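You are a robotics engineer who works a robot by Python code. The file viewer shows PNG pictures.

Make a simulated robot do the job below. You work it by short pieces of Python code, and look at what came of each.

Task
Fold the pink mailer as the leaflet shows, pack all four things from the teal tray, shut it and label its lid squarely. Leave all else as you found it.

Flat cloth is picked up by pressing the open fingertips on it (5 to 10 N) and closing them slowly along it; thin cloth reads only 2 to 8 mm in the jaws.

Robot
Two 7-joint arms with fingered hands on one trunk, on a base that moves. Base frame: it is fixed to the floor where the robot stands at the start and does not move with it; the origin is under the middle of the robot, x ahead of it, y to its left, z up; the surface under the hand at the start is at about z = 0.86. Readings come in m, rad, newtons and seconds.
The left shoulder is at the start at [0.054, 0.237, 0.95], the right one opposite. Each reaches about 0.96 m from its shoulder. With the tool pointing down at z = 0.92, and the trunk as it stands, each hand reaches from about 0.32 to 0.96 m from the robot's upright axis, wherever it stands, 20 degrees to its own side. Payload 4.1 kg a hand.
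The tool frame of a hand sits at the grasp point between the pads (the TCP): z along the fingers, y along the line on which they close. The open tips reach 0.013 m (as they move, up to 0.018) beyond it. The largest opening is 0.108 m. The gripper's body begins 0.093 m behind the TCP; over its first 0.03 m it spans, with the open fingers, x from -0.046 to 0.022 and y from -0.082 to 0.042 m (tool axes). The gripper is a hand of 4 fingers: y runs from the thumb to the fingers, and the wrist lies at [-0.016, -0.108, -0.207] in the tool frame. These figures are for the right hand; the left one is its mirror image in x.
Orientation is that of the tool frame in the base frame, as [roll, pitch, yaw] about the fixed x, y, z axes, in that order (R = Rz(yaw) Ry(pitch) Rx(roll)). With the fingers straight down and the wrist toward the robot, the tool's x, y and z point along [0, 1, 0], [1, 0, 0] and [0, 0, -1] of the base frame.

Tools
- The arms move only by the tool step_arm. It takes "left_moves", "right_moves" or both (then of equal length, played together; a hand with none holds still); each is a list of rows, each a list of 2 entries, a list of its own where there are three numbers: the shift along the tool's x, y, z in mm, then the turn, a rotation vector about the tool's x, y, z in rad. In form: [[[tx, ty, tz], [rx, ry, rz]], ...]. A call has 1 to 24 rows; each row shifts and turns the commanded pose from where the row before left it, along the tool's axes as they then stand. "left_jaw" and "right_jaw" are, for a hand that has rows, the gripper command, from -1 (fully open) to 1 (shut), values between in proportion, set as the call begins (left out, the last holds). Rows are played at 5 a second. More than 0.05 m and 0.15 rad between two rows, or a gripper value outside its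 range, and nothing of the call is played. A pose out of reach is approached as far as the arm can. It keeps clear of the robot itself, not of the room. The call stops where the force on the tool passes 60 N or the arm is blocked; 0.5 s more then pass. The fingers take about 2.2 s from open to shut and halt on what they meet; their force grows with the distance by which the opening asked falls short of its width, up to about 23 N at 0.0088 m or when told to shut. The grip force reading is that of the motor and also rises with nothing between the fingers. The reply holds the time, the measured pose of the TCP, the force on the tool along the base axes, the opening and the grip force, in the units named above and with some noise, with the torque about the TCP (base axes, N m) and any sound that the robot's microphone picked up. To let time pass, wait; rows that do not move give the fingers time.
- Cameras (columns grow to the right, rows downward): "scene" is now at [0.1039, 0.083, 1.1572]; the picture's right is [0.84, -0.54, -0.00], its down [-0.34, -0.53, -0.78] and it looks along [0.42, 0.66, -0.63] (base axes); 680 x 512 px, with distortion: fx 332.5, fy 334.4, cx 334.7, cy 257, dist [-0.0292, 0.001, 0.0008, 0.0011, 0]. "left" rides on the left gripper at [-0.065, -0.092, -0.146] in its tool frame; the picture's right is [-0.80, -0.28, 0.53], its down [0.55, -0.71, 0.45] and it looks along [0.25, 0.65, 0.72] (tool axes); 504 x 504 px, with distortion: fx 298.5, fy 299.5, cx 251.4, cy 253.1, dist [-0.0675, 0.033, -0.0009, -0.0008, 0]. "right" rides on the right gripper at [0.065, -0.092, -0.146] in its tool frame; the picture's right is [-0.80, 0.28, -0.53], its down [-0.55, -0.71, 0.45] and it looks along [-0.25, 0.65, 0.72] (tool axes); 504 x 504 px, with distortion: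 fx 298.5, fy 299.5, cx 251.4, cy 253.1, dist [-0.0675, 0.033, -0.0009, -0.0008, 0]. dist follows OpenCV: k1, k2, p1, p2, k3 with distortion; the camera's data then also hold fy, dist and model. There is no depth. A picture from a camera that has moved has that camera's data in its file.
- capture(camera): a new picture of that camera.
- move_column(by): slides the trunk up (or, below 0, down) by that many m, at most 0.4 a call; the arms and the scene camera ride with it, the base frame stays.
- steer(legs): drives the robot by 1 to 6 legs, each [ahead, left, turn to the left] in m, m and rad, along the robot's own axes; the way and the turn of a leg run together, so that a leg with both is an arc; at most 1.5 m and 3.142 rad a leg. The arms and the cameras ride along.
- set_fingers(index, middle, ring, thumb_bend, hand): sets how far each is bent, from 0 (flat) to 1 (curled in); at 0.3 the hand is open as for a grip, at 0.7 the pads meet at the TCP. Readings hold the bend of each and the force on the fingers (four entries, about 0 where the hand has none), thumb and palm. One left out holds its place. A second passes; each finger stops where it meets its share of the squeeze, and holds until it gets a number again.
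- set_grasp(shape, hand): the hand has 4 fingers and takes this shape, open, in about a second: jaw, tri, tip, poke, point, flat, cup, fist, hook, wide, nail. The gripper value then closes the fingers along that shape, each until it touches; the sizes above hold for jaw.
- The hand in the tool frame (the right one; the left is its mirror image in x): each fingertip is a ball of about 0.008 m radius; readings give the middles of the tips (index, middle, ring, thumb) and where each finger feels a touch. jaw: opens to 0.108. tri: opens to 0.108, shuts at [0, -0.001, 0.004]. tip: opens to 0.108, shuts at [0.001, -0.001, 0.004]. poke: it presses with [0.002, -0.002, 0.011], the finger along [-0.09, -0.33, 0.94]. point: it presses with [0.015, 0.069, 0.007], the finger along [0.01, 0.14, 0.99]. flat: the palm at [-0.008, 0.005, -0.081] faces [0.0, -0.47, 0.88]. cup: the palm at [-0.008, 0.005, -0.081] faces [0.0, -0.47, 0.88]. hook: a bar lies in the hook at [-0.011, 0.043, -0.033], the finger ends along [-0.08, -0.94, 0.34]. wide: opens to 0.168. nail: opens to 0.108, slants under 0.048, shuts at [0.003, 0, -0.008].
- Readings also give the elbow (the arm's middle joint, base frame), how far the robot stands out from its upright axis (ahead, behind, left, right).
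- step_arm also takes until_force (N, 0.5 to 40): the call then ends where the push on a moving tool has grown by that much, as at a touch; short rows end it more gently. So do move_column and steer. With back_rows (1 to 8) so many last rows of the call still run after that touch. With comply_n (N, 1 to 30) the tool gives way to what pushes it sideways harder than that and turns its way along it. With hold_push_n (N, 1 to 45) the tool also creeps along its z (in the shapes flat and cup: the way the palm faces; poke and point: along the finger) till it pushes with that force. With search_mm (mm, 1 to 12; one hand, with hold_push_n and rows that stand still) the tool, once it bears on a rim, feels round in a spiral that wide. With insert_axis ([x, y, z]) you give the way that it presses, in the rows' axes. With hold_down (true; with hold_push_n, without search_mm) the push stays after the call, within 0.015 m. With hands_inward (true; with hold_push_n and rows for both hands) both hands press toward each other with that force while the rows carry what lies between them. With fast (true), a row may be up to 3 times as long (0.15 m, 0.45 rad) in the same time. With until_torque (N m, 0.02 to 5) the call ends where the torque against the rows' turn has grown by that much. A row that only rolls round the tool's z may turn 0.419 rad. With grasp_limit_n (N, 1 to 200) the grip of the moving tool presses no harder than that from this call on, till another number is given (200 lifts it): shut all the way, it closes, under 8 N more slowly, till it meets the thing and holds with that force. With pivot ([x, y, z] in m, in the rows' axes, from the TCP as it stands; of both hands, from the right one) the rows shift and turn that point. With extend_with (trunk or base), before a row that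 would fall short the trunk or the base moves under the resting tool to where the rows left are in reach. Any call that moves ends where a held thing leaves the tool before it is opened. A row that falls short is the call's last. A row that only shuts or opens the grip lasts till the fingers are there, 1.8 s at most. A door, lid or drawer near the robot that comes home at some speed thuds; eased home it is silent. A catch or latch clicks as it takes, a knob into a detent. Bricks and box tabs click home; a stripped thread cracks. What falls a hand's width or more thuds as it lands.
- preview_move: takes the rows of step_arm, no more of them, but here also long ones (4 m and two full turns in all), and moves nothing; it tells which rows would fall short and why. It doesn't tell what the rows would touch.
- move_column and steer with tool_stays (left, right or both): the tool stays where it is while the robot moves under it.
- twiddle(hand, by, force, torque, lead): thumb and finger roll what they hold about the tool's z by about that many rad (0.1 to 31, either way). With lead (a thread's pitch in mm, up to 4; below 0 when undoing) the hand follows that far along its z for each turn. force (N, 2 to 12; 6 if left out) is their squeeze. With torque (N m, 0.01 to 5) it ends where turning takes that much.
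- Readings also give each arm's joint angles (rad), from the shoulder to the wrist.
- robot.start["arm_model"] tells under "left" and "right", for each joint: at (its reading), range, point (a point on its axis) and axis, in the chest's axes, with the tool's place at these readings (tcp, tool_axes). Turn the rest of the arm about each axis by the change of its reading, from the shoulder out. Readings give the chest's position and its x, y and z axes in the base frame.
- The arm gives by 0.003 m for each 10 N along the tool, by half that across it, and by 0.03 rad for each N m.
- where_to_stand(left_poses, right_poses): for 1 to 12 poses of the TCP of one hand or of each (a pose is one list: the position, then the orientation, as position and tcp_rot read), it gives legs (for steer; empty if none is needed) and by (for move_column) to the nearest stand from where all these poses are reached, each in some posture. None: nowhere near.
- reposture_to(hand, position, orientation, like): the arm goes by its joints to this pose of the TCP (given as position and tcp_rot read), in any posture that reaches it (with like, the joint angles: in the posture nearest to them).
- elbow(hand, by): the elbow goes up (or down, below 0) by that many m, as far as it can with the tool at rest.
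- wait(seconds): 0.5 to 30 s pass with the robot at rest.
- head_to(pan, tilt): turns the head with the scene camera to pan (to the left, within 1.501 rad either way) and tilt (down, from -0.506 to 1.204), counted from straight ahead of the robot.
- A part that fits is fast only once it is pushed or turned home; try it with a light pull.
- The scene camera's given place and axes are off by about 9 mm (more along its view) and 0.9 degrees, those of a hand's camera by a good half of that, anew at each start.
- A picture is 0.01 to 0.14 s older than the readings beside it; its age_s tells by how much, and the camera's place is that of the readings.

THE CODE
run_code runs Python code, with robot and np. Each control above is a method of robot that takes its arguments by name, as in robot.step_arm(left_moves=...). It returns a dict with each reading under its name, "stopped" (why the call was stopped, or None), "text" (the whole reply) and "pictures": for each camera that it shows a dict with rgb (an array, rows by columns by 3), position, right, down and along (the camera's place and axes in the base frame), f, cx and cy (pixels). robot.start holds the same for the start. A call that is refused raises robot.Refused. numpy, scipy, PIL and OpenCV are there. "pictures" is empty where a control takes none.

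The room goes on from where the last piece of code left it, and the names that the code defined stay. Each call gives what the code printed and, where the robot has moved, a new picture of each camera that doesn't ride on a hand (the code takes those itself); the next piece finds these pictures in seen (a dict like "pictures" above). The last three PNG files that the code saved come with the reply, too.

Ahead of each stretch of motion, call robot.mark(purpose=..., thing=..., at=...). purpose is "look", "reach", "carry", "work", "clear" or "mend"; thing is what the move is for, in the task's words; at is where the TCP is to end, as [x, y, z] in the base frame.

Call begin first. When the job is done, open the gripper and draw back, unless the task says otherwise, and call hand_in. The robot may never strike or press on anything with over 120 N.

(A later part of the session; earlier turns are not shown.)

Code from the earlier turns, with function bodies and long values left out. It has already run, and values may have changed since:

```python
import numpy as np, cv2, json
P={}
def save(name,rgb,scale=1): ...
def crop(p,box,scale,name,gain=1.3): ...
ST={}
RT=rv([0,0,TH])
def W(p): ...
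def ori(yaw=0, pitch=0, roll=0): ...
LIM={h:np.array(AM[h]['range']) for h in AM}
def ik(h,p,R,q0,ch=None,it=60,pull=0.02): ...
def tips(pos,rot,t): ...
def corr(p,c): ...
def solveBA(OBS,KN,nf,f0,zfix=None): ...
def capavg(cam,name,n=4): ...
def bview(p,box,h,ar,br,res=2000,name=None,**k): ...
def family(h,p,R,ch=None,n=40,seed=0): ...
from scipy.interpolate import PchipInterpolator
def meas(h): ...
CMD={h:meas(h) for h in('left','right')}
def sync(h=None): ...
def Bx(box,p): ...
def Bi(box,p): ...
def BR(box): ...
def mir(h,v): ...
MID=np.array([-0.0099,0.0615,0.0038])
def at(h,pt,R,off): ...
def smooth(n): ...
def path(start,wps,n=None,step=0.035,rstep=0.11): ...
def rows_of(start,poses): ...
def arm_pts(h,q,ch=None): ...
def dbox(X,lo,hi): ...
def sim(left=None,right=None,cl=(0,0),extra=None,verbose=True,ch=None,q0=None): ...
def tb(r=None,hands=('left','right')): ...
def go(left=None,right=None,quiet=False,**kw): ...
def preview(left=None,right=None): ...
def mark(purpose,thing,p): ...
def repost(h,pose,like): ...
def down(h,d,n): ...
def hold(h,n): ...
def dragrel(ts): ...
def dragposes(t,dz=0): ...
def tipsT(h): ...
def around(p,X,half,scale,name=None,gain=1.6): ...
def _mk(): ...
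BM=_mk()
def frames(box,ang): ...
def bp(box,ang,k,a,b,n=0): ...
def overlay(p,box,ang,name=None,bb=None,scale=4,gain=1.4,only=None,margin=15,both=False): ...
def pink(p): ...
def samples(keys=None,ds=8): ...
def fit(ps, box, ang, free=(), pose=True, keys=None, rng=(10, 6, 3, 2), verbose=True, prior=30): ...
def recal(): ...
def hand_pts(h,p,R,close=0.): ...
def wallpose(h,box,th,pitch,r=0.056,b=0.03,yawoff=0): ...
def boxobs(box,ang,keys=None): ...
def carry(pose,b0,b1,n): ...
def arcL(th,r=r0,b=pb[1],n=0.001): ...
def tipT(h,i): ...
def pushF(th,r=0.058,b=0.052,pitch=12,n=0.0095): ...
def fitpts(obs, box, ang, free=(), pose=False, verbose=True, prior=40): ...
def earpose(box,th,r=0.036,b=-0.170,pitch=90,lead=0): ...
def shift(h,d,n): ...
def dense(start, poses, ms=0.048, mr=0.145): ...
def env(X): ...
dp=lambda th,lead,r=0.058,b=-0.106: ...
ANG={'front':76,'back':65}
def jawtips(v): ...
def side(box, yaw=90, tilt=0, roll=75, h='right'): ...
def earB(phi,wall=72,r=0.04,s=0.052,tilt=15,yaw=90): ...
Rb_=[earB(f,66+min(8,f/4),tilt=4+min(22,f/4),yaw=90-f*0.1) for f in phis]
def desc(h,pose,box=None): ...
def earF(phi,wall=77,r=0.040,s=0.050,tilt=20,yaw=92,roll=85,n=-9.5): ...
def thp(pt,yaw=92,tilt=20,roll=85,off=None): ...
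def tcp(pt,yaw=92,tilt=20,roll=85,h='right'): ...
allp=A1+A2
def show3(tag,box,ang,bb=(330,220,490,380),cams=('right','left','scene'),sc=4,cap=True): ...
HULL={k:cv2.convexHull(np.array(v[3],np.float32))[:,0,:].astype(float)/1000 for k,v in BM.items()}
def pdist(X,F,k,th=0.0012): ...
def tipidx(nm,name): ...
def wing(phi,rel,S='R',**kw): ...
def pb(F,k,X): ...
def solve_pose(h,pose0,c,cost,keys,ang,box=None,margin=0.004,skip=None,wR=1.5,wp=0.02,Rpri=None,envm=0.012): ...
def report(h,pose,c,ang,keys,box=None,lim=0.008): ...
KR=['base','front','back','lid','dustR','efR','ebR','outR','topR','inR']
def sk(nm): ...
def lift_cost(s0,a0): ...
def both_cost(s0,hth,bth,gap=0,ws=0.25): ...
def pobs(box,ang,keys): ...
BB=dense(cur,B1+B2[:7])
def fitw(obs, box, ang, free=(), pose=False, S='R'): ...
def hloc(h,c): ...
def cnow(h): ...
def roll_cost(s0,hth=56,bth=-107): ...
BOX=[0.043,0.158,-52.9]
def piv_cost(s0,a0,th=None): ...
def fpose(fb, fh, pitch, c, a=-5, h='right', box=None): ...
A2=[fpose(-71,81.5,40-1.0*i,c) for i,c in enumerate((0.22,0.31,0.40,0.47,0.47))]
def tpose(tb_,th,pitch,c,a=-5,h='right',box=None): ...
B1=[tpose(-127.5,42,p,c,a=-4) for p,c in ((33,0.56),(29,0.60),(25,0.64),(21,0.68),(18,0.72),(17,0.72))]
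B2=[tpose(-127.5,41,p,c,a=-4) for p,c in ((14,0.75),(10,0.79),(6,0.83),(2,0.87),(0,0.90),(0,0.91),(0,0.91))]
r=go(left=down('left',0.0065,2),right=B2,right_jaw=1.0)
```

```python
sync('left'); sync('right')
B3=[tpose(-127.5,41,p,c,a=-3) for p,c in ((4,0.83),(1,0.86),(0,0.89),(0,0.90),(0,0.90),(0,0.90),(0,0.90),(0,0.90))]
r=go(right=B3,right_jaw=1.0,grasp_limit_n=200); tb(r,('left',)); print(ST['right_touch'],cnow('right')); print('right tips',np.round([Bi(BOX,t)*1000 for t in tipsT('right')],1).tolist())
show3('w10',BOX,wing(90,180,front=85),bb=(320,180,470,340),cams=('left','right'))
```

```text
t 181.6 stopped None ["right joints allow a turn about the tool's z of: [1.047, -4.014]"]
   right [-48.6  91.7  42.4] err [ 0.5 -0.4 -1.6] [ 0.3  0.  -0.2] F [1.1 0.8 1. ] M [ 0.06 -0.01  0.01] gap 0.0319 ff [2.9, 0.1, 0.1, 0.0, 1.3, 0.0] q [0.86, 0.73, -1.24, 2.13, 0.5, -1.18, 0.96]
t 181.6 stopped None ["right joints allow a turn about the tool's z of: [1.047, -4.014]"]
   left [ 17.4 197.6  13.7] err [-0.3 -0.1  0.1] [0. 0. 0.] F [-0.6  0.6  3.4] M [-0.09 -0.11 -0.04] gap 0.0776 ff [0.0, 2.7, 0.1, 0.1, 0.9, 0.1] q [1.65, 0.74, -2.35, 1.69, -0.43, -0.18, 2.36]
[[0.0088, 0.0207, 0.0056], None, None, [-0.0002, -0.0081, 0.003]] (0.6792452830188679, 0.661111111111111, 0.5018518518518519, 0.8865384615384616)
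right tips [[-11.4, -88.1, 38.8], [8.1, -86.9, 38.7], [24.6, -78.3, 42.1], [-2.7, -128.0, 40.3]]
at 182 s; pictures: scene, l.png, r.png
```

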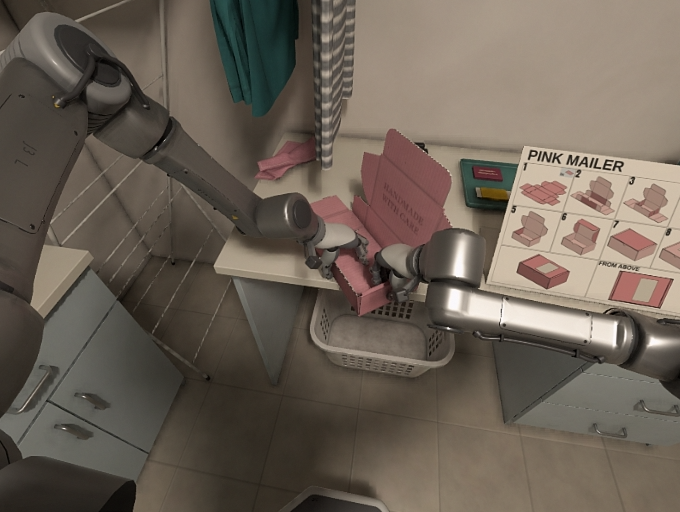

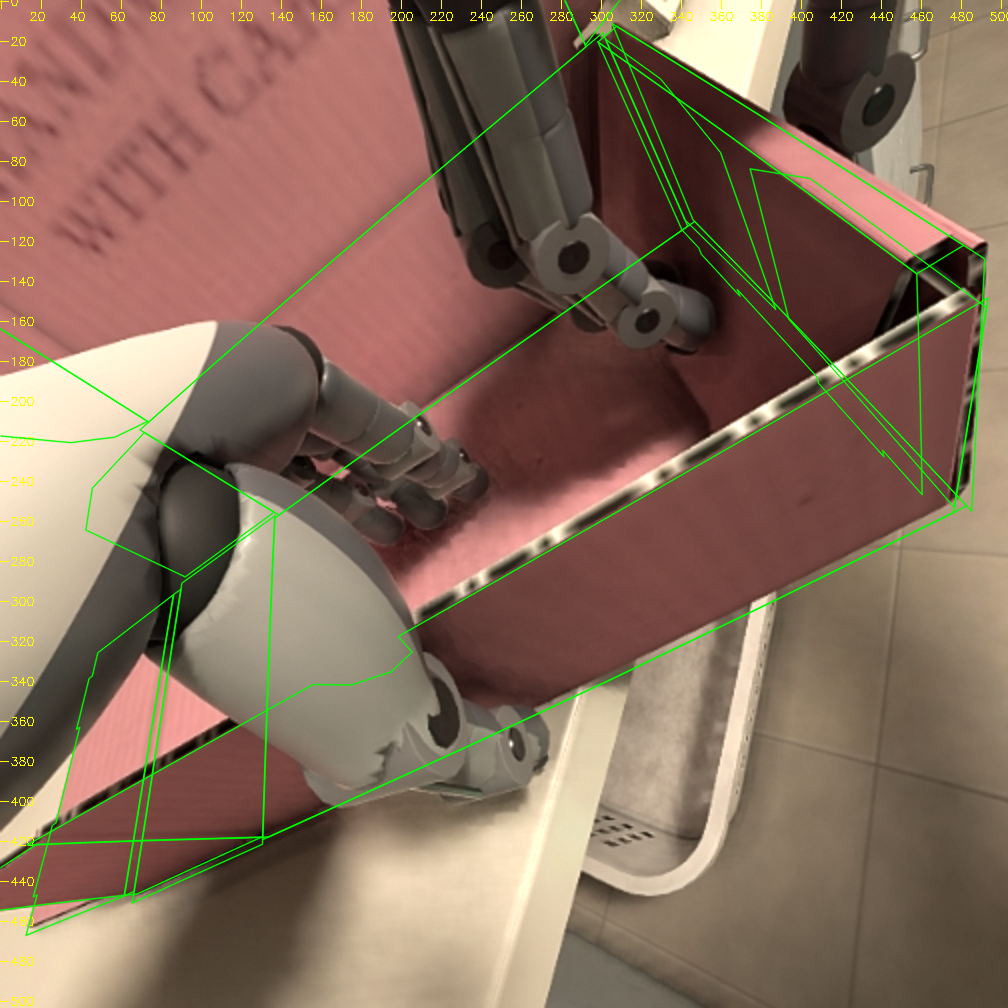

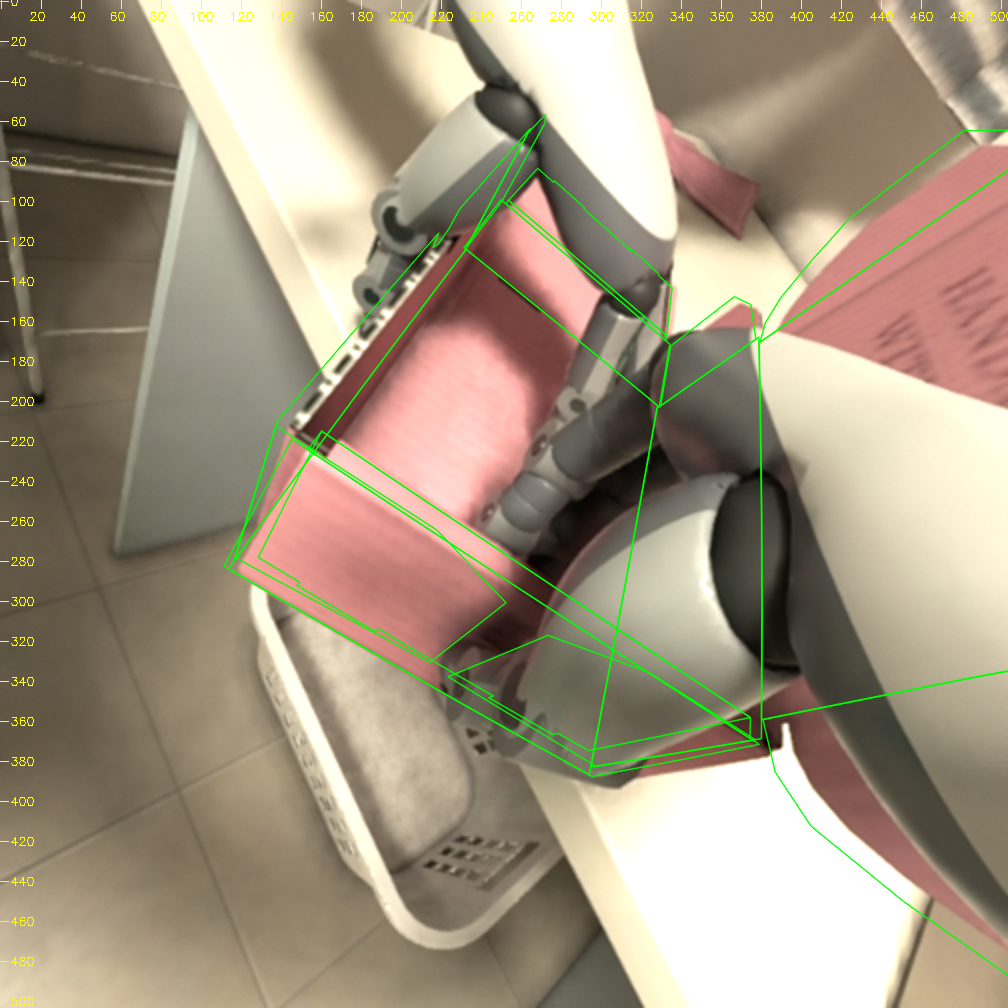

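```python
bdir=BR(BOX)[:,1]
B4=shift('right',-0.008*bdir,7); B4+= [B4[-1]]*6
r=go(right=B4,right_jaw=1.0); tb(r,('left',)); print(ST['right_touch'],cnow('right')); print('right tips',np.round([Bi(BOX,t)*1000 for t in tipsT('right')],1).tolist())
show3('w11',BOX,wing(90,180,front=85),bb=(320,180,470,340),cams=('left',))
```

```text
t 183.4 stopped stopped in row 3 (left hand): the held thing left the tool; the commanded pose is now the measured one ["right joints allow a turn about the tool's z of: [1.047, -4.014]", 'stopped in row 3 (left hand): the held thing left the tool; the commanded pose is now the measured one']
   right [-49.2  90.3  42.5] err [ 6.3  3.  -1.5] [ 0.2 -0.  -0.2] F [-0.4 -0.9  0.2] M [ 0.07 -0.05 -0.04] gap 0.0219 ff [8.8, 3.2, 0.1, 0.0, 13.3, 0.0] q [0.86, 0.73, -1.23, 2.14, 0.5, -1.18, 0.96]
t 183.4 stopped stopped in row 3 (left hand): the held thing left the tool; the commanded pose is now the measured one ["right joints allow a turn about the tool's z of: [1.047, -4.014]", 'stopped in row 3 (left hand): the held thing left the tool; the commanded pose is now the measured one']
   left [ 17.7 199.2  14.3] err [0.1 1.5 0.7] [-0.   0.1  0.3] F [0.1 1.5 2.5] M [-0.09 -0.11  0.01] gap 0.0767 ff [0.1, 1.8, 0.0, 0.0, 0.7, 0.0] q [1.65, 0.74, -2.35, 1.69, -0.43, -0.18, 2.36]
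[[0.0081, 0.0135, 0.0048], [-0.0093, 0.0137, 0.0035], None, [0.0014, -0.0041, 0.0003]] (0.7886792452830189, 0.7740740740740741, 0.7462962962962963, 1.0038461538461538)
right tips [[-9.9, -95.2, 38.5], [8.8, -94.2, 39.4], [26.6, -92.8, 43.6], [-3.1, -123.2, 42.1]]
at 184 s; pictures: scene, l.png
```

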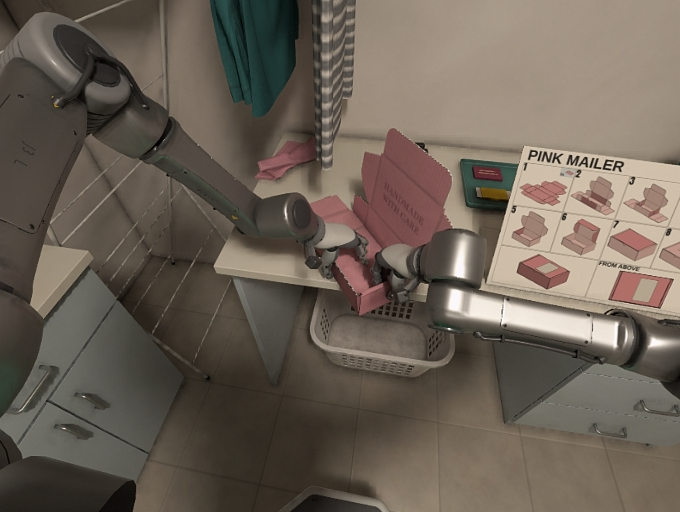

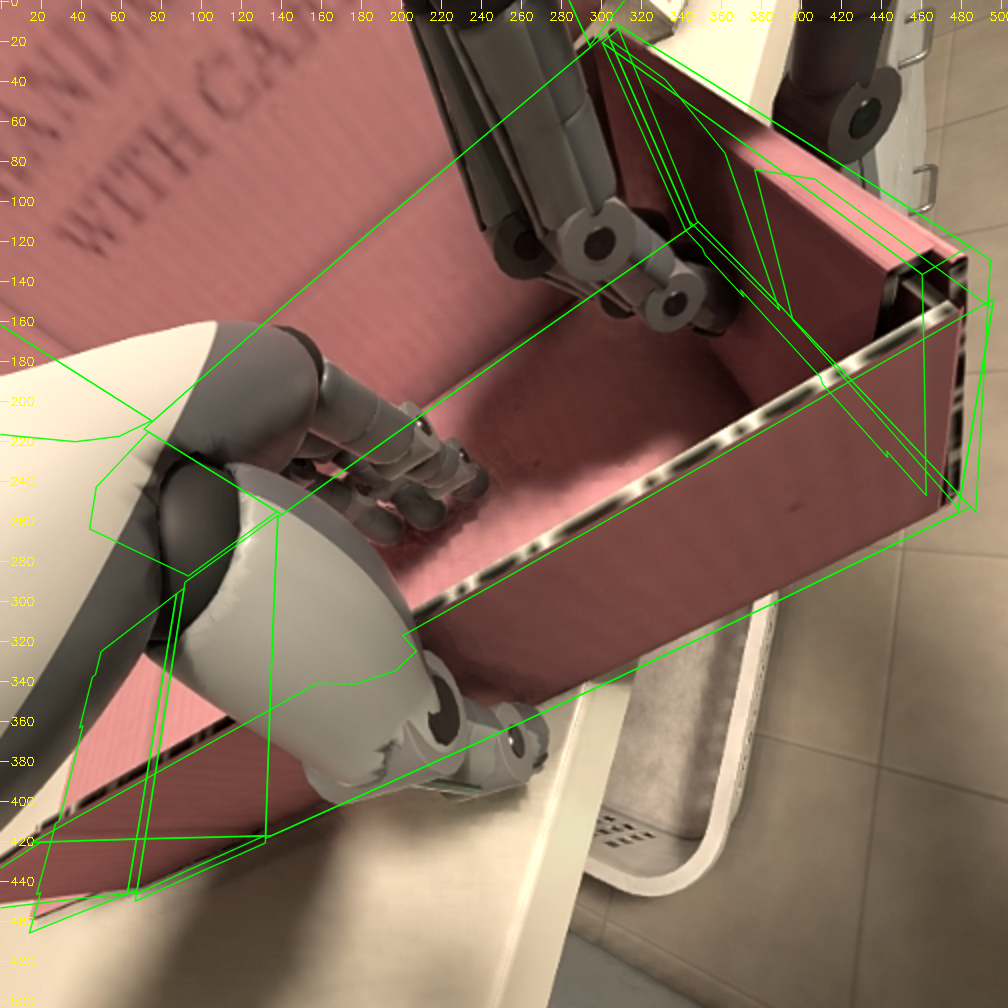

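```python
sync('left'); sync('right')
pl=capavg('left','l_w11',8); ps=capavg('scene','s_w11'); pr=capavg('right','r_w11')
b_,a_=fit([ps,pl],BOX,wing(90,180,back=84,front=86,ebR=90,efR=90),free=('back','front'),keys=['lid','tuck','dustR','dustL','inL','outL','ebL','front'])
im=crop(pl,(280,0,504,230),5,None,2.6); save('l',im)
overlay(pl,b_,a_,'l2',bb=(280,0,504,260),scale=4,gain=2.2,only=['base','inR','topR','outR','front'])
overlay(ps,b_,a_,'s',bb=(330,235,420,325),scale=7,both=True)
```

```text
fit box [0.0494, 0.158, -53.8803] {'back': np.float64(84.3), 'front': np.float64(83.6)} n [110, 48] med 0.28 {'back': 0, 'front': 48}
at 184 s; pictures: l.png, l2.png, s.png
```

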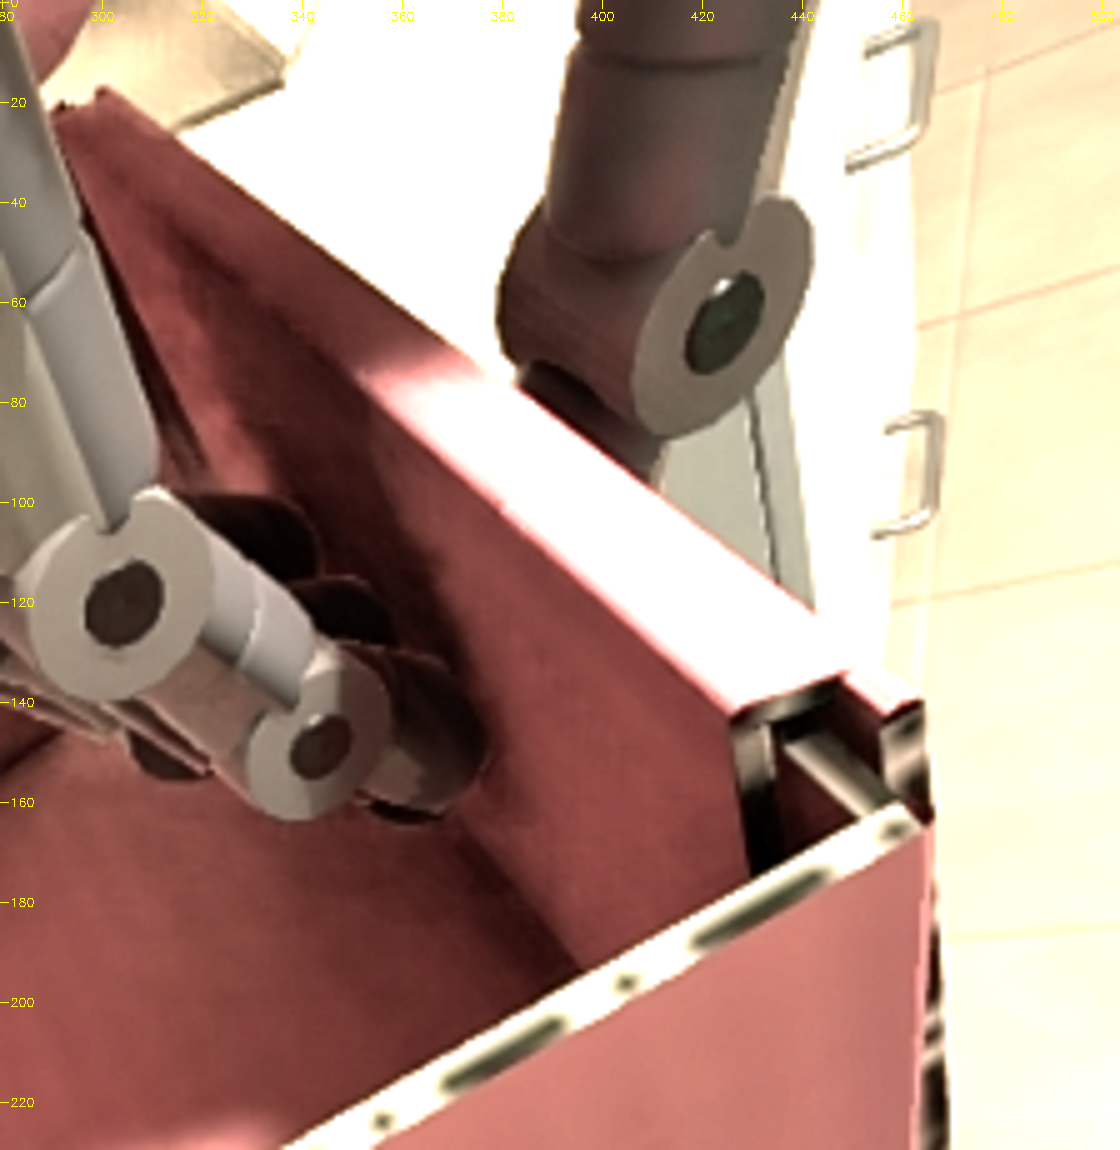

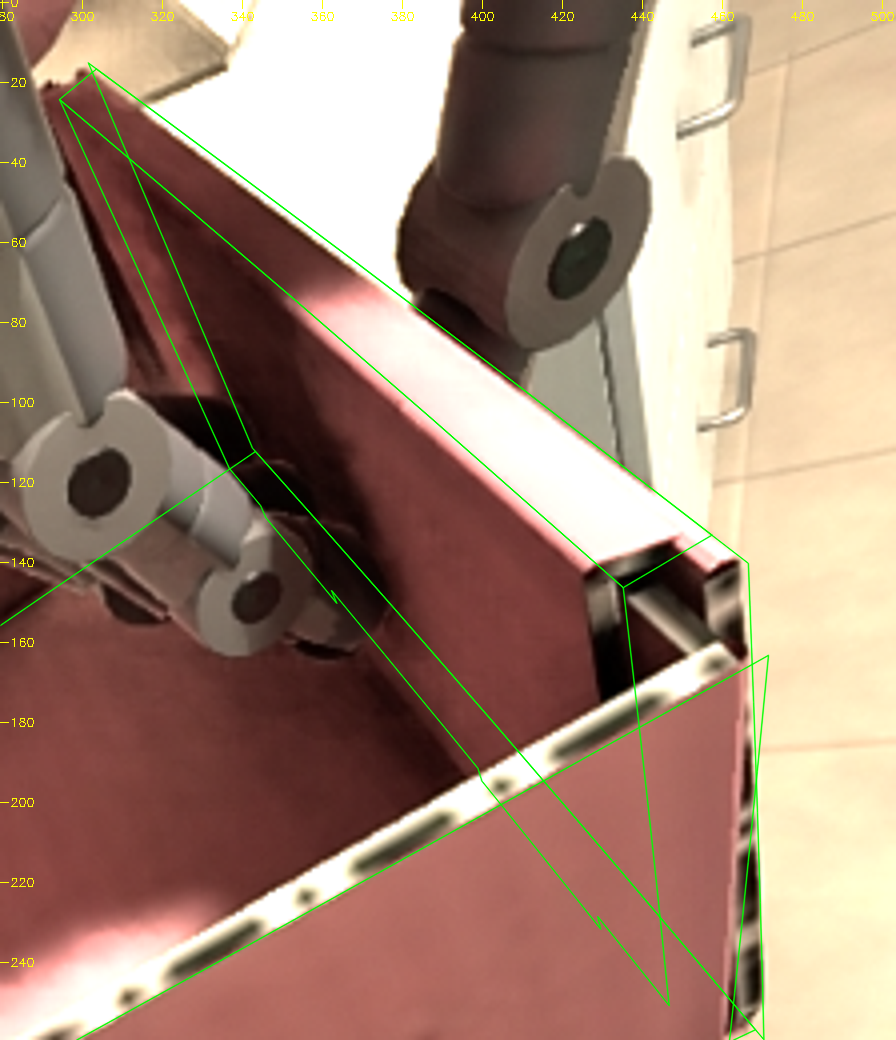

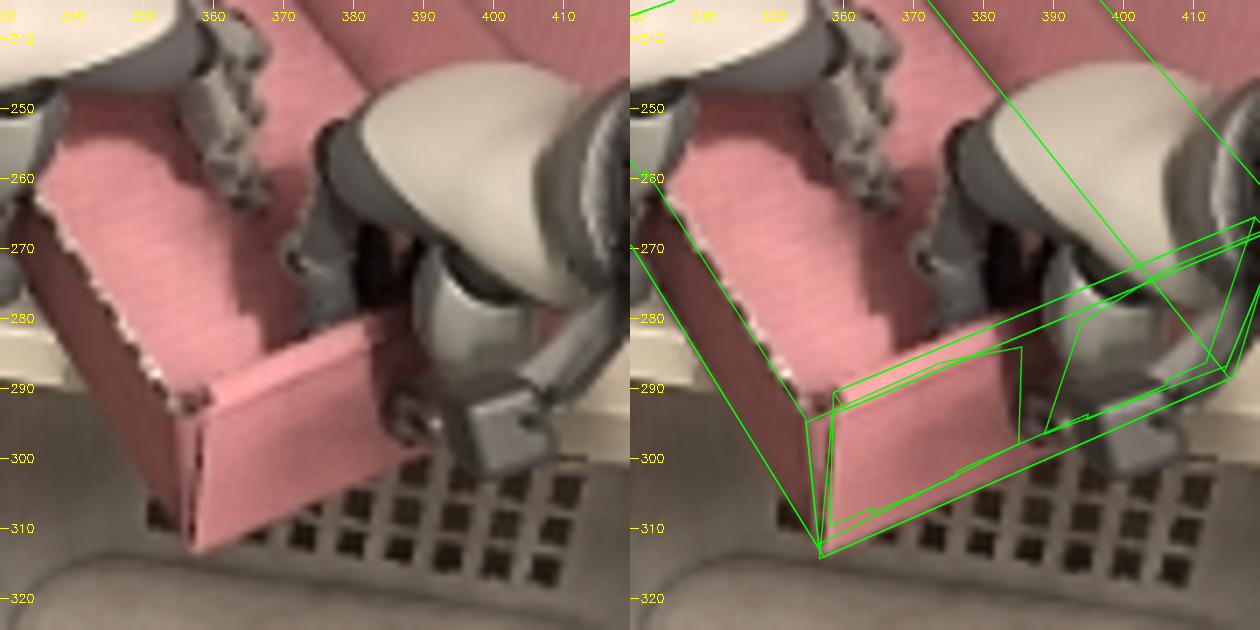

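```python
BOX=[0.0494,0.158,-53.9]; ANG.update(front=84,back=84,ebR=90,efR=90,outR=90,topR=90,inR=90)
print('right tips',np.round([Bi(BOX,t)*1000 for t in tipsT('right')],1).tolist(),desc('right',CMD['right']))
print('left tips',np.round([Bi(BOX,t)*1000 for t in tipsT('left')],1).tolist(),desc('left',CMD['left']))
def boxpts(box,ang,keys=None):
    F=frames(box,ang); out=[]
    for k in (keys or BM):
        o=HULL[k]; g=np.concatenate([np.linspace(o[i],o[(i+1)%len(o)],8) for i in range(len(o))]); out.append(F[k][1]+np.c_[g,np.zeros(len(g))]@F[k][0].T)
    return np.concatenate(out)
def boxenv(boxes,ang):
    best={}
    for i,b in enumerate(boxes):
        for k,d in env(boxpts(b,ang)).items():
            if k!='table' and (k not in best or d.min()<best[k][0]): best[k]=(d.min(),i)
    print('  box:',' | '.join('%s %.0f@%d'%(k,v[0]*1000,v[1]) for k,v in best.items() if v[0]<0.08))
def bpath(wps,n):
    w=np.array(wps,float); d=np.abs(np.diff(w[:,2]))/60+np.linalg.norm(np.diff(w[:,:2],axis=0),axis=1)/0.15; s=np.r_[0,np.cumsum(d)]
    f=PchipInterpolator(s,w); return [list(f(x*s[-1])) for x in smooth(n)]
def ride(pose,b0,b1): return Bx(b1,Bi(b0,pose[0])),BR(b1)@BR(b0).T@pose[1]
for B1_ in ([0.04,0.15,35],[0.04,0.15,42]):
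    bs=bpath([BOX,[0.036,0.118,-25],[0.032,0.118,5],B1_],16); boxenv(bs,ANG)
    Rr=[ride(CMD['right'],BOX,b) for b in bs]
    l0=(CMD['left'][0]+np.array([0,0,0.09]),CMD['left'][1]); l1=at('left',Bx(BOX,np.array([-0.050,-0.111,0.098])),BR(BOX)@ori(0,8),MID)
    lp=path(l0,[l1],n=16); Ll=[ride(x,BOX,b) for x,b in zip(lp,bs)]
    q=sim(left=Ll,right=Rr,cl=(0,0.85))
```

```text
right tips [[-12.0, -100.5, 38.5], [6.7, -99.2, 39.4], [24.4, -97.5, 43.6], [-4.8, -128.4, 42.1]] p [  -3.4 -119.6   42.5] z [-0.  0. -1.] y [-0.01  1.    0.  ]
left tips [[8.2, -4.9, 12.0], [7.5, 16.0, 11.2], [6.7, 32.8, 14.3], [-83.0, -1.2, 9.9]] p [-52.   -1.3  14.3] z [ 0.02  0.02 -1.  ] y [0.99 0.1  0.02]
  box: shirt -11@7 | leaflet 76@7
  n 16 joint margin {'left': (np.float64(0.08), 3), 'right': (np.float64(0.37), 1)} {'left': [1.84, 0.04, -1.96, 1.54, 1.28, -1.45, 2.55], 'right': [1.31, 0.37, -1.16, 0.72, 2.0, -1.51, -1.67]}
   r:table 30@8 middle | r:leaflet 31@11 wrist | hands -36@15 wrist/elbow
  box: shirt -7@7 | leaflet 77@7
  n 16 joint margin {'left': (np.float64(0.08), 2), 'right': (np.float64(-0.01), 15)} {'left': [1.83, -0.01, -1.96, 1.38, 1.37, -1.48, 2.53], 'right': [1.32, 0.2, -0.86, 0.46, 1.69, -1.7, -1.85]}
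   r:table 30@9 middle | r:leaflet 31@10 wrist | hands -59@15 wrist/elbow
at 184 s; pictures: none, as the robot has not moved
```

```python
MB=np.diag([1,-1,1.]); MX=np.diag([-1,1,1.])
def mirror(pose,b0,b1):
    return Bx(b1,MB@Bi(b0,pose[0])), BR(b1)@MB@BR(b0).T@pose[1]@MX
def seedq(h,pose,q0s):
    best=None
    for q0 in q0s:
        q,e,m=ik(h,W(pose[0]),RT@pose[1],np.array(q0),None,it=150,pull=0.01)
        if e<0.002 and (best is None or m>best[1]): best=(q,m)
    return best
print(LIM['left'].round(2).tolist())
Bold=[0.0398,0.1559,-49.3]
seqR=Rb_+allp+BB
for B_ in ([0.04,0.12,25],[0.04,0.12,33],[0.04,0.10,45]):
    L=[mirror(x,Bold,B_) for x in seqR]
    s=seedq('left',L[0],[ST['left_joint angles'],[0.3,0.5,-0.5,1.3,-0.6,1.1,-0.1],[0.5,0.6,0.5,1.3,0.6,1.1,0.1]])
    print(B_,s)
    if s: sim(left=L,cl=(0.4,0),q0={'left':s[0]})
```

```text
[[-1.15, 2.97], [-0.4, 2.57], [-2.57, 2.57], [0.03, 2.51], [-2.86, 2.86], [-2.01, 2.01], [-3.0, 3.0]]
[0.04, 0.12, 25] (array([ 0.64042052,  0.65083933, -0.87781164,  0.76629633, -0.443929  ,
        1.64013862, -0.27741038]), np.float64(0.3669913767873416))
  n 51 joint margin {'left': (np.float64(-0.04), 43)} {'left': [1.02, 0.8, -2.05, 1.0, 0.73, 1.7, -0.33]}
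   l:table -31@1 cam | hands 18@13 index/index
[0.04, 0.12, 33] (array([ 0.44496275,  0.69572313, -0.69267776,  1.06847191, -0.53249   ,
        1.40476021, -0.1934028 ]), np.float64(0.6023697928935263))
  n 51 joint margin {'left': (np.float64(0.36), 42)} {'left': [0.42, 0.72, -0.77, 1.11, -0.19, 1.38, 0.14]}
   l:table -14@0 cam | hands 11@13 middle/index
[0.04, 0.1, 45] (array([ 0.20502826,  0.65961588, -0.539295  ,  1.41409942, -0.66041243,
        1.06354336, -0.11265051]), np.float64(0.9435866359681568))
  n 51 joint margin {'left': (np.float64(0.51), 19)} {'left': [0.15, 0.65, -0.55, 1.45, -0.35, 1.04, 0.14]}
   l:table 26@0 thumb | hands -14@13 middle/index
at 184 s; pictures: none, as the robot has not moved
```

```python
P1=[0.10,0.095,-25]
n1=4; n2=10
bs=[BOX]*(n1-1)+bpath([BOX,P1],n2); boxenv(bs,ANG)
Rr=[ride(CMD['right'],BOX,b) for b in bs]
lc=CMD['left']; l0=(lc[0]+np.array([0,0,0.075]),lc[1]); lm=at('left',Bx(BOX,np.array([-0.02,-0.04,0.125])),BR(BOX)@ori(2,4),MID); l1=at('left',Bx(BOX,np.array([-0.052,-0.1125,0.100])),BR(BOX)@ori(0,8),MID)
lp=path(lc,[l0,lm,l1],n=len(bs)); Ll=[ride(x,BOX,b) for x,b in zip(lp,bs)]
KALL=list(BM)
q=sim(left=Ll,right=Rr,cl=(0,0.85))
for x,b in zip(Ll,bs): print(report('left',x,0,ANG,KALL,box=b,lim=0.012))
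print([ (round(np.linalg.norm(a[0])),round(np.linalg.norm(a[1]),2)) for a in rows_of(CMD['left'],Ll)])
preview(left=Ll,right=Rr)
```

```text
box: shirt 28@12 | leaflet 42@12
  n 13 joint margin {'left': (np.float64(0.12), 6), 'right': (np.float64(0.38), 2)} {'left': [1.86, 0.43, -2.21, 2.09, 0.34, -0.95, 2.34], 'right': [1.09, 0.94, -1.32, 1.8, 1.39, -0.7, -0.1]}
   l:table 16@0 index | r:table 30@6 middle | hands 2@8 index/index
p [-52.   -1.3  27.3] z [ 0.02  0.02 -1.  ] y [0.99 0.1  0.02] th [-113.   -0.   24.] ix [10. -4. 24.] | front/thumb-8 1
p [-52.   -1.3  43.5] z [ 0.02  0.02 -1.  ] y [0.99 0.1  0.02] th [-113.   -0.   40.] ix [10. -4. 40.] | front/thumb-5 10
p [-52.   -1.3  61.1] z [ 0.02  0.02 -1.  ] y [0.99 0.1  0.02] th [-113.   -0.   58.] ix [10. -4. 58.] | 
p [-52.   -1.3  78.3] z [ 0.02  0.02 -1.  ] y [0.99 0.1  0.02] th [-113.   -0.   75.] ix [10. -4. 75.] | 
p [-52.4  -2.   93.3] z [ 0.02  0.02 -1.  ] y [1.   0.09 0.02] th [-114.   -1.   90.] ix [ 9. -5. 91.] | 
p [-59.5 -13.9 108.2] z [ 0.04  0.01 -1.  ] y [1.   0.07 0.04] th [-121.  -11.  104.] ix [  2. -18. 107.] | 
p [-71.3 -34.3 120.3] z [ 0.05  0.01 -1.  ] y [1.   0.05 0.06] th [-132.  -30.  115.] ix [-10. -40. 120.] | 
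p [-82.1 -53.6 124.5] z [ 0.07  0.   -1.  ] y [1.   0.03 0.07] th [-143.  -49.  118.] ix [-21. -61. 125.] | 
p [-90.4 -70.1 122.9] z [ 0.09  0.   -1.  ] y [1.   0.03 0.09] th [-151.  -65.  115.] ix [-29. -78. 124.] | 
p [-97.9 -85.9 118.4] z [ 0.1   0.   -0.99] y [0.99 0.02 0.1 ] th [-158.  -80.  110.] ix [-37. -94. 121.] | 
p [-104.3 -100.4  111.5] z [ 0.12  0.   -0.99] y [0.99 0.01 0.12] th [-165.  -94.  102.] ix [ -43. -109.  115.] | 
p [-109.5 -112.8  103.2] z [ 0.13  0.   -0.99] y [0.99 0.   0.13] th [-170. -106.   93.] ix [ -48. -122.  107.] | 
p [-113.4 -122.4   95.2] z [ 0.14  0.   -0.99] y [0.99 0.   0.14] th [-174. -115.   85.] ix [ -52. -131.  100.] | 
[(13, np.float64(0.0)), (16, np.float64(0.0)), (18, np.float64(0.0)), (18, np.float64(0.03)), (17, np.float64(0.04)), (22, np.float64(0.04)), (28, np.float64(0.04)), (26, np.float64(0.05)), (25, np.float64(0.06)), (25, np.float64(0.05)), (25, np.float64(0.05)), (22, np.float64(0.04)), (18, np.float64(0.03))]
every row is in reach
left fingertips at the last pose, as now bent (base frame): [[0.246, 0.099, 0.959], [0.25, 0.118, 0.96], [0.25, 0.135, 0.963], [0.158, 0.115, 0.947]]
right fingertips at the last pose, as now bent (base frame): [[0.289, 0.124, 0.901], [0.308, 0.124, 0.902], [0.326, 0.123, 0.904], [0.295, 0.104, 0.904]]
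at 184 s; pictures: scene
```

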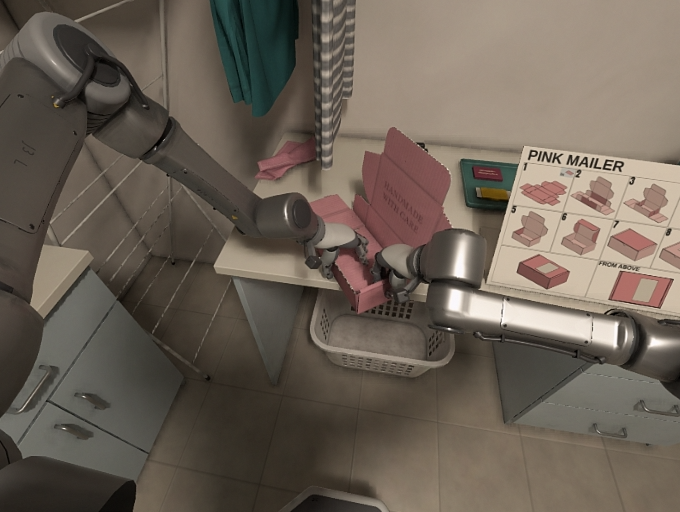

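```python
lm=at('left',Bx(BOX,np.array([-0.042,-0.035,0.122])),BR(BOX)@ori(2,5),MID); l1=at('left',Bx(BOX,np.array([-0.054,-0.112,0.100])),BR(BOX)@ori(0,8),MID)
lp=path(lc,[l0,lm,l1],n=len(bs)); Ll=[ride(x,BOX,b) for x,b in zip(lp,bs)]
q=sim(left=Ll,right=Rr,cl=(0,0.85))
mark('carry','pink mailer',Rr[-1][0])
r=go(left=Ll,right=Rr,left_jaw=-1)
print(ST['right_touch'],cnow('right'),ST['left_shape'],cnow('left'))
show3('m1',P1,ANG,bb=(300,110,500,330))
```

```text
n 13 joint margin {'left': (np.float64(0.12), 6), 'right': (np.float64(0.38), 2)} {'left': [1.85, 0.44, -2.2, 2.09, 0.34, -0.96, 2.32], 'right': [1.09, 0.94, -1.32, 1.8, 1.39, -0.7, -0.1]}
   l:table 16@0 index | r:table 30@6 middle | hands 20@12 ring/palm
t 188.1 stopped None ["left joints allow a turn about the tool's z of: [3.142, -1.222]", "right joints allow a turn about the tool's z of: [1.222, -2.967]"]
   left [-56.   33.2  94.3] err [ 0.2 -0.1 -0.9] [ 0.1  0.2 -0.2] F [ 0.2  0.3 -0.1] M [ 0.    0.01 -0.01] gap 0.107 ff [0.1, 0.0, 0.0, 0.1, 0.1, 0.1] q [1.81, 0.45, -2.16, 2.1, 0.35, -0.99, 2.26]
   right [ 46.7 -10.8  42.2] err [ 0.3  1.1 -0.3] [ 0.2 -0.   0.1] F [0.5 0.1 0.1] M [ 0.01  0.03 -0.01] gap 0.0134 ff [9.8, 3.6, 1.8, 0.1, 15.4, 0.0] q [1.08, 0.94, -1.3, 1.8, 1.38, -0.7, -0.1]
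[[0.0097, 0.0083, 0.0029], [-0.0088, 0.0094, 0.0033], [-0.0268, 0.0091, -0.0013], [0.0018, 0.0003, 0.0011]] (0.8867924528301887, 0.862962962962963, 0.8685185185185185, 1.0557692307692308) jaw (0.03396226415094332, -0.009259259259259267, -0.024074074074073994, 0.003846153846153823)
at 188 s; pictures: scene, r.png, l.png, s.png
```

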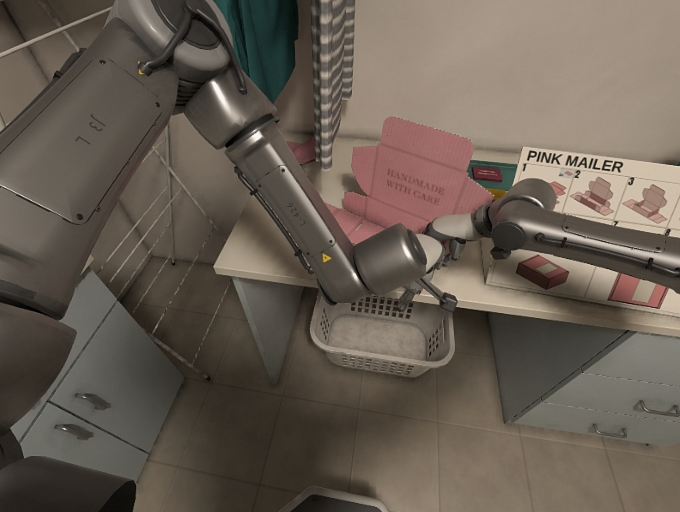

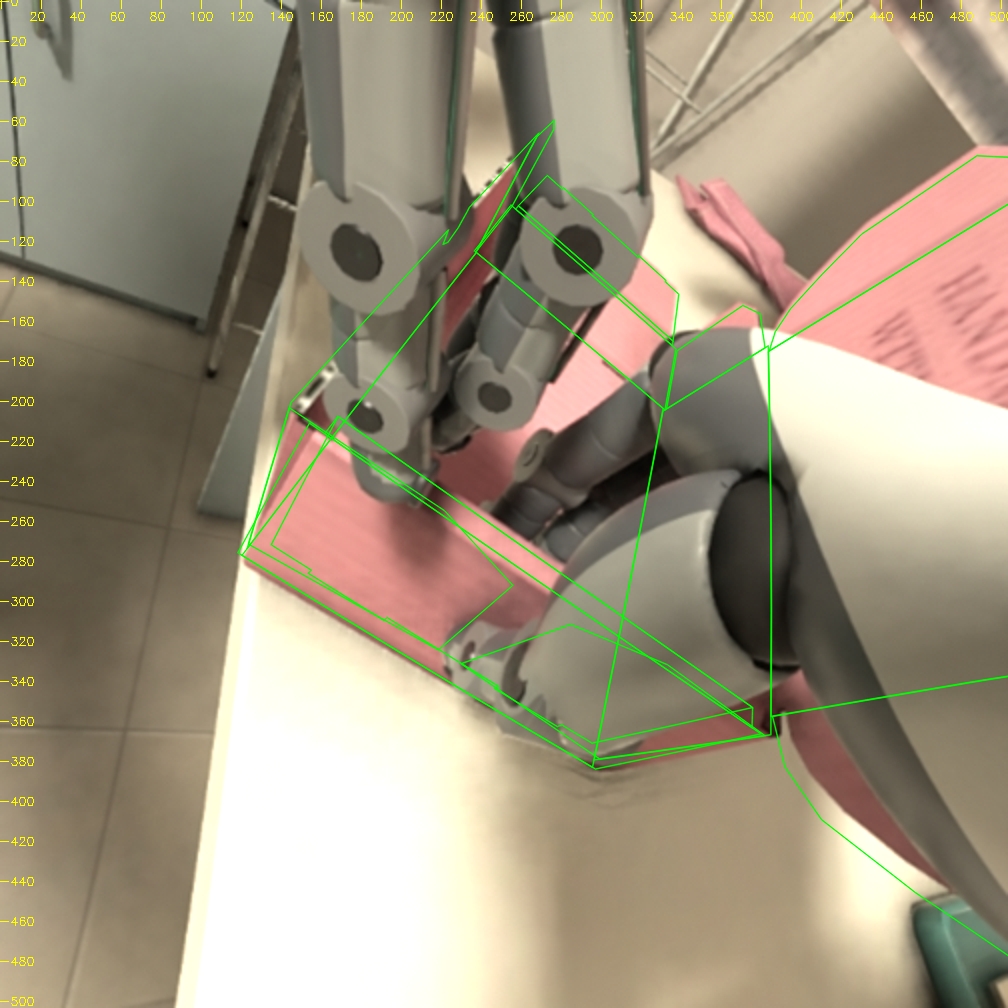

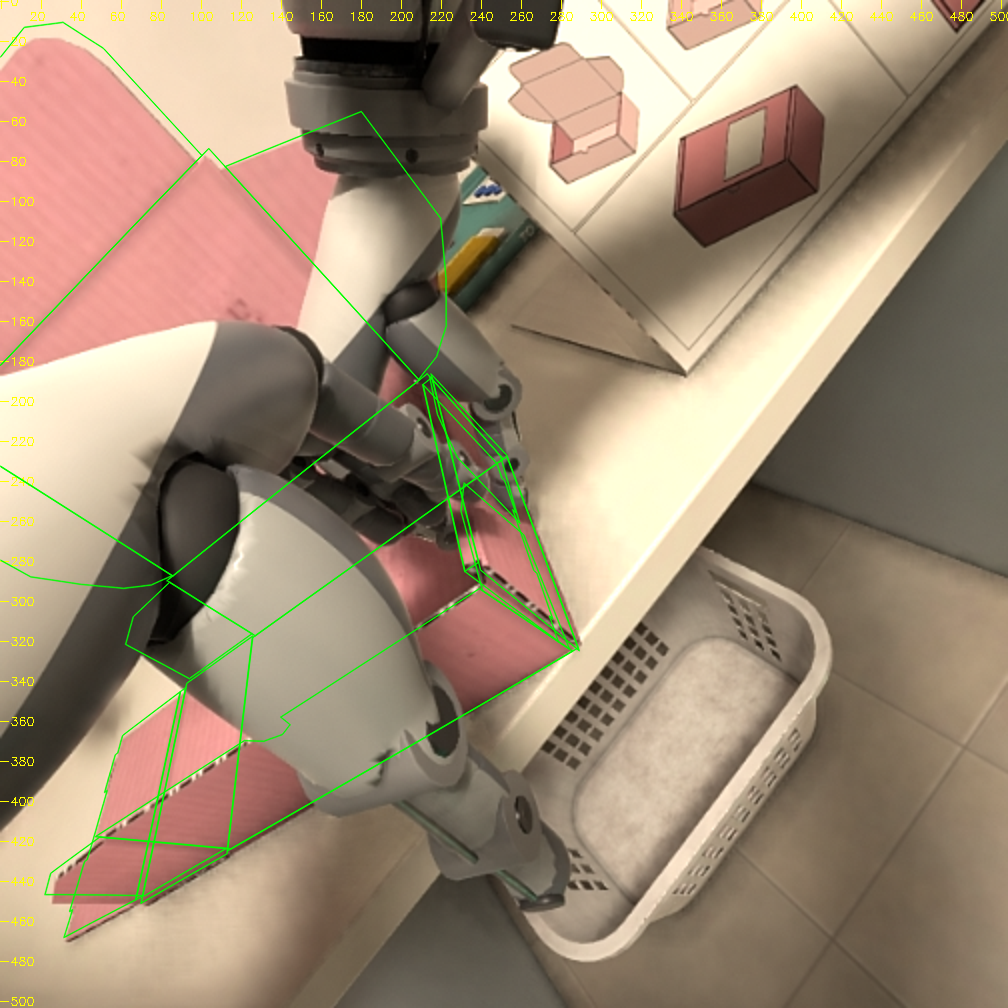

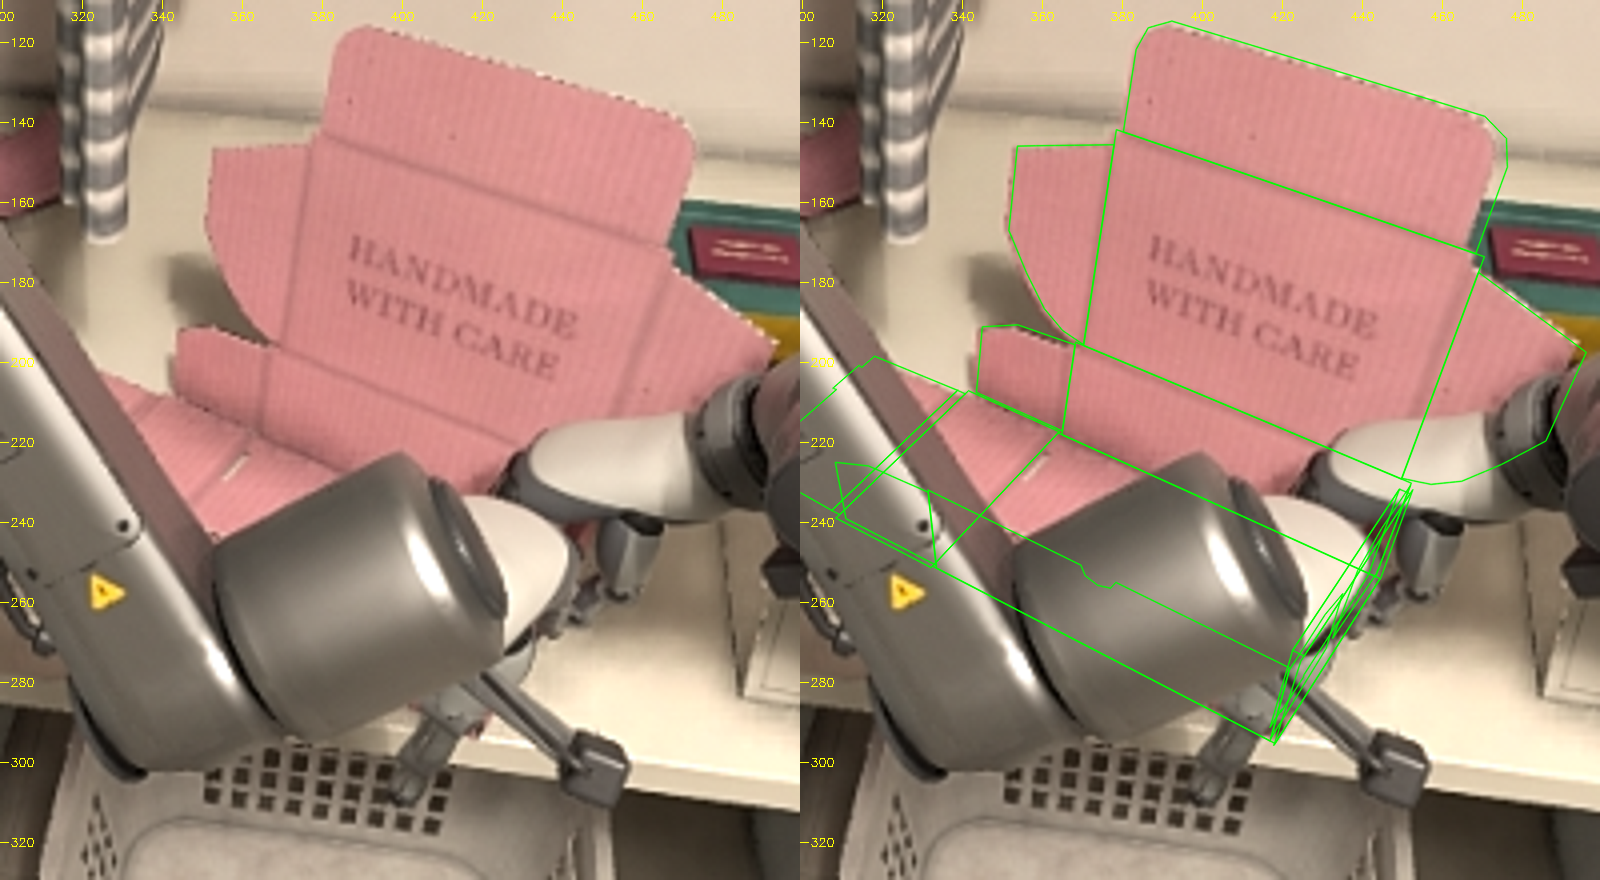

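```python
print([l for l in r['text'].split('\n') if 'click' in l or 'sound' in l or 'hear' in l])
b_,a_=fit([P['s_m1'],P['l_m1'],P['r_m1']],P1,ANG,free=('back','front'),keys=['lid','tuck','dustR','dustL','inL','outL','ebL','front','efL','base'])
print('right tips',np.round([Bi(b_,t)*1000 for t in tipsT('right')],1).tolist())
print('left tips',np.round([Bi(b_,t)*1000 for t in tipsT('left')],1).tolist())
overlay(P['l_m1'],b_,a_,'l',bb=(190,170,310,340),scale=6,both=True,gain=1.5,only=['base','outR','topR','front'])
```

```text
[]
fit box [0.0981, 0.0945, -24.2322] {'back': np.float64(84.4), 'front': np.float64(87.1)} n [76, 97, 65] med 0.4 {'back': 0, 'front': 31}
right tips [[-14.2, -103.1, 38.8], [5.7, -101.7, 39.4], [22.9, -102.0, 42.8], [-5.5, -123.2, 41.3]]
left tips [[-56.3, -128.0, 98.7], [-52.7, -110.1, 98.9], [-52.1, -93.5, 102.4], [-175.1, -110.6, 83.7]]
at 188 s; pictures: l.png
```

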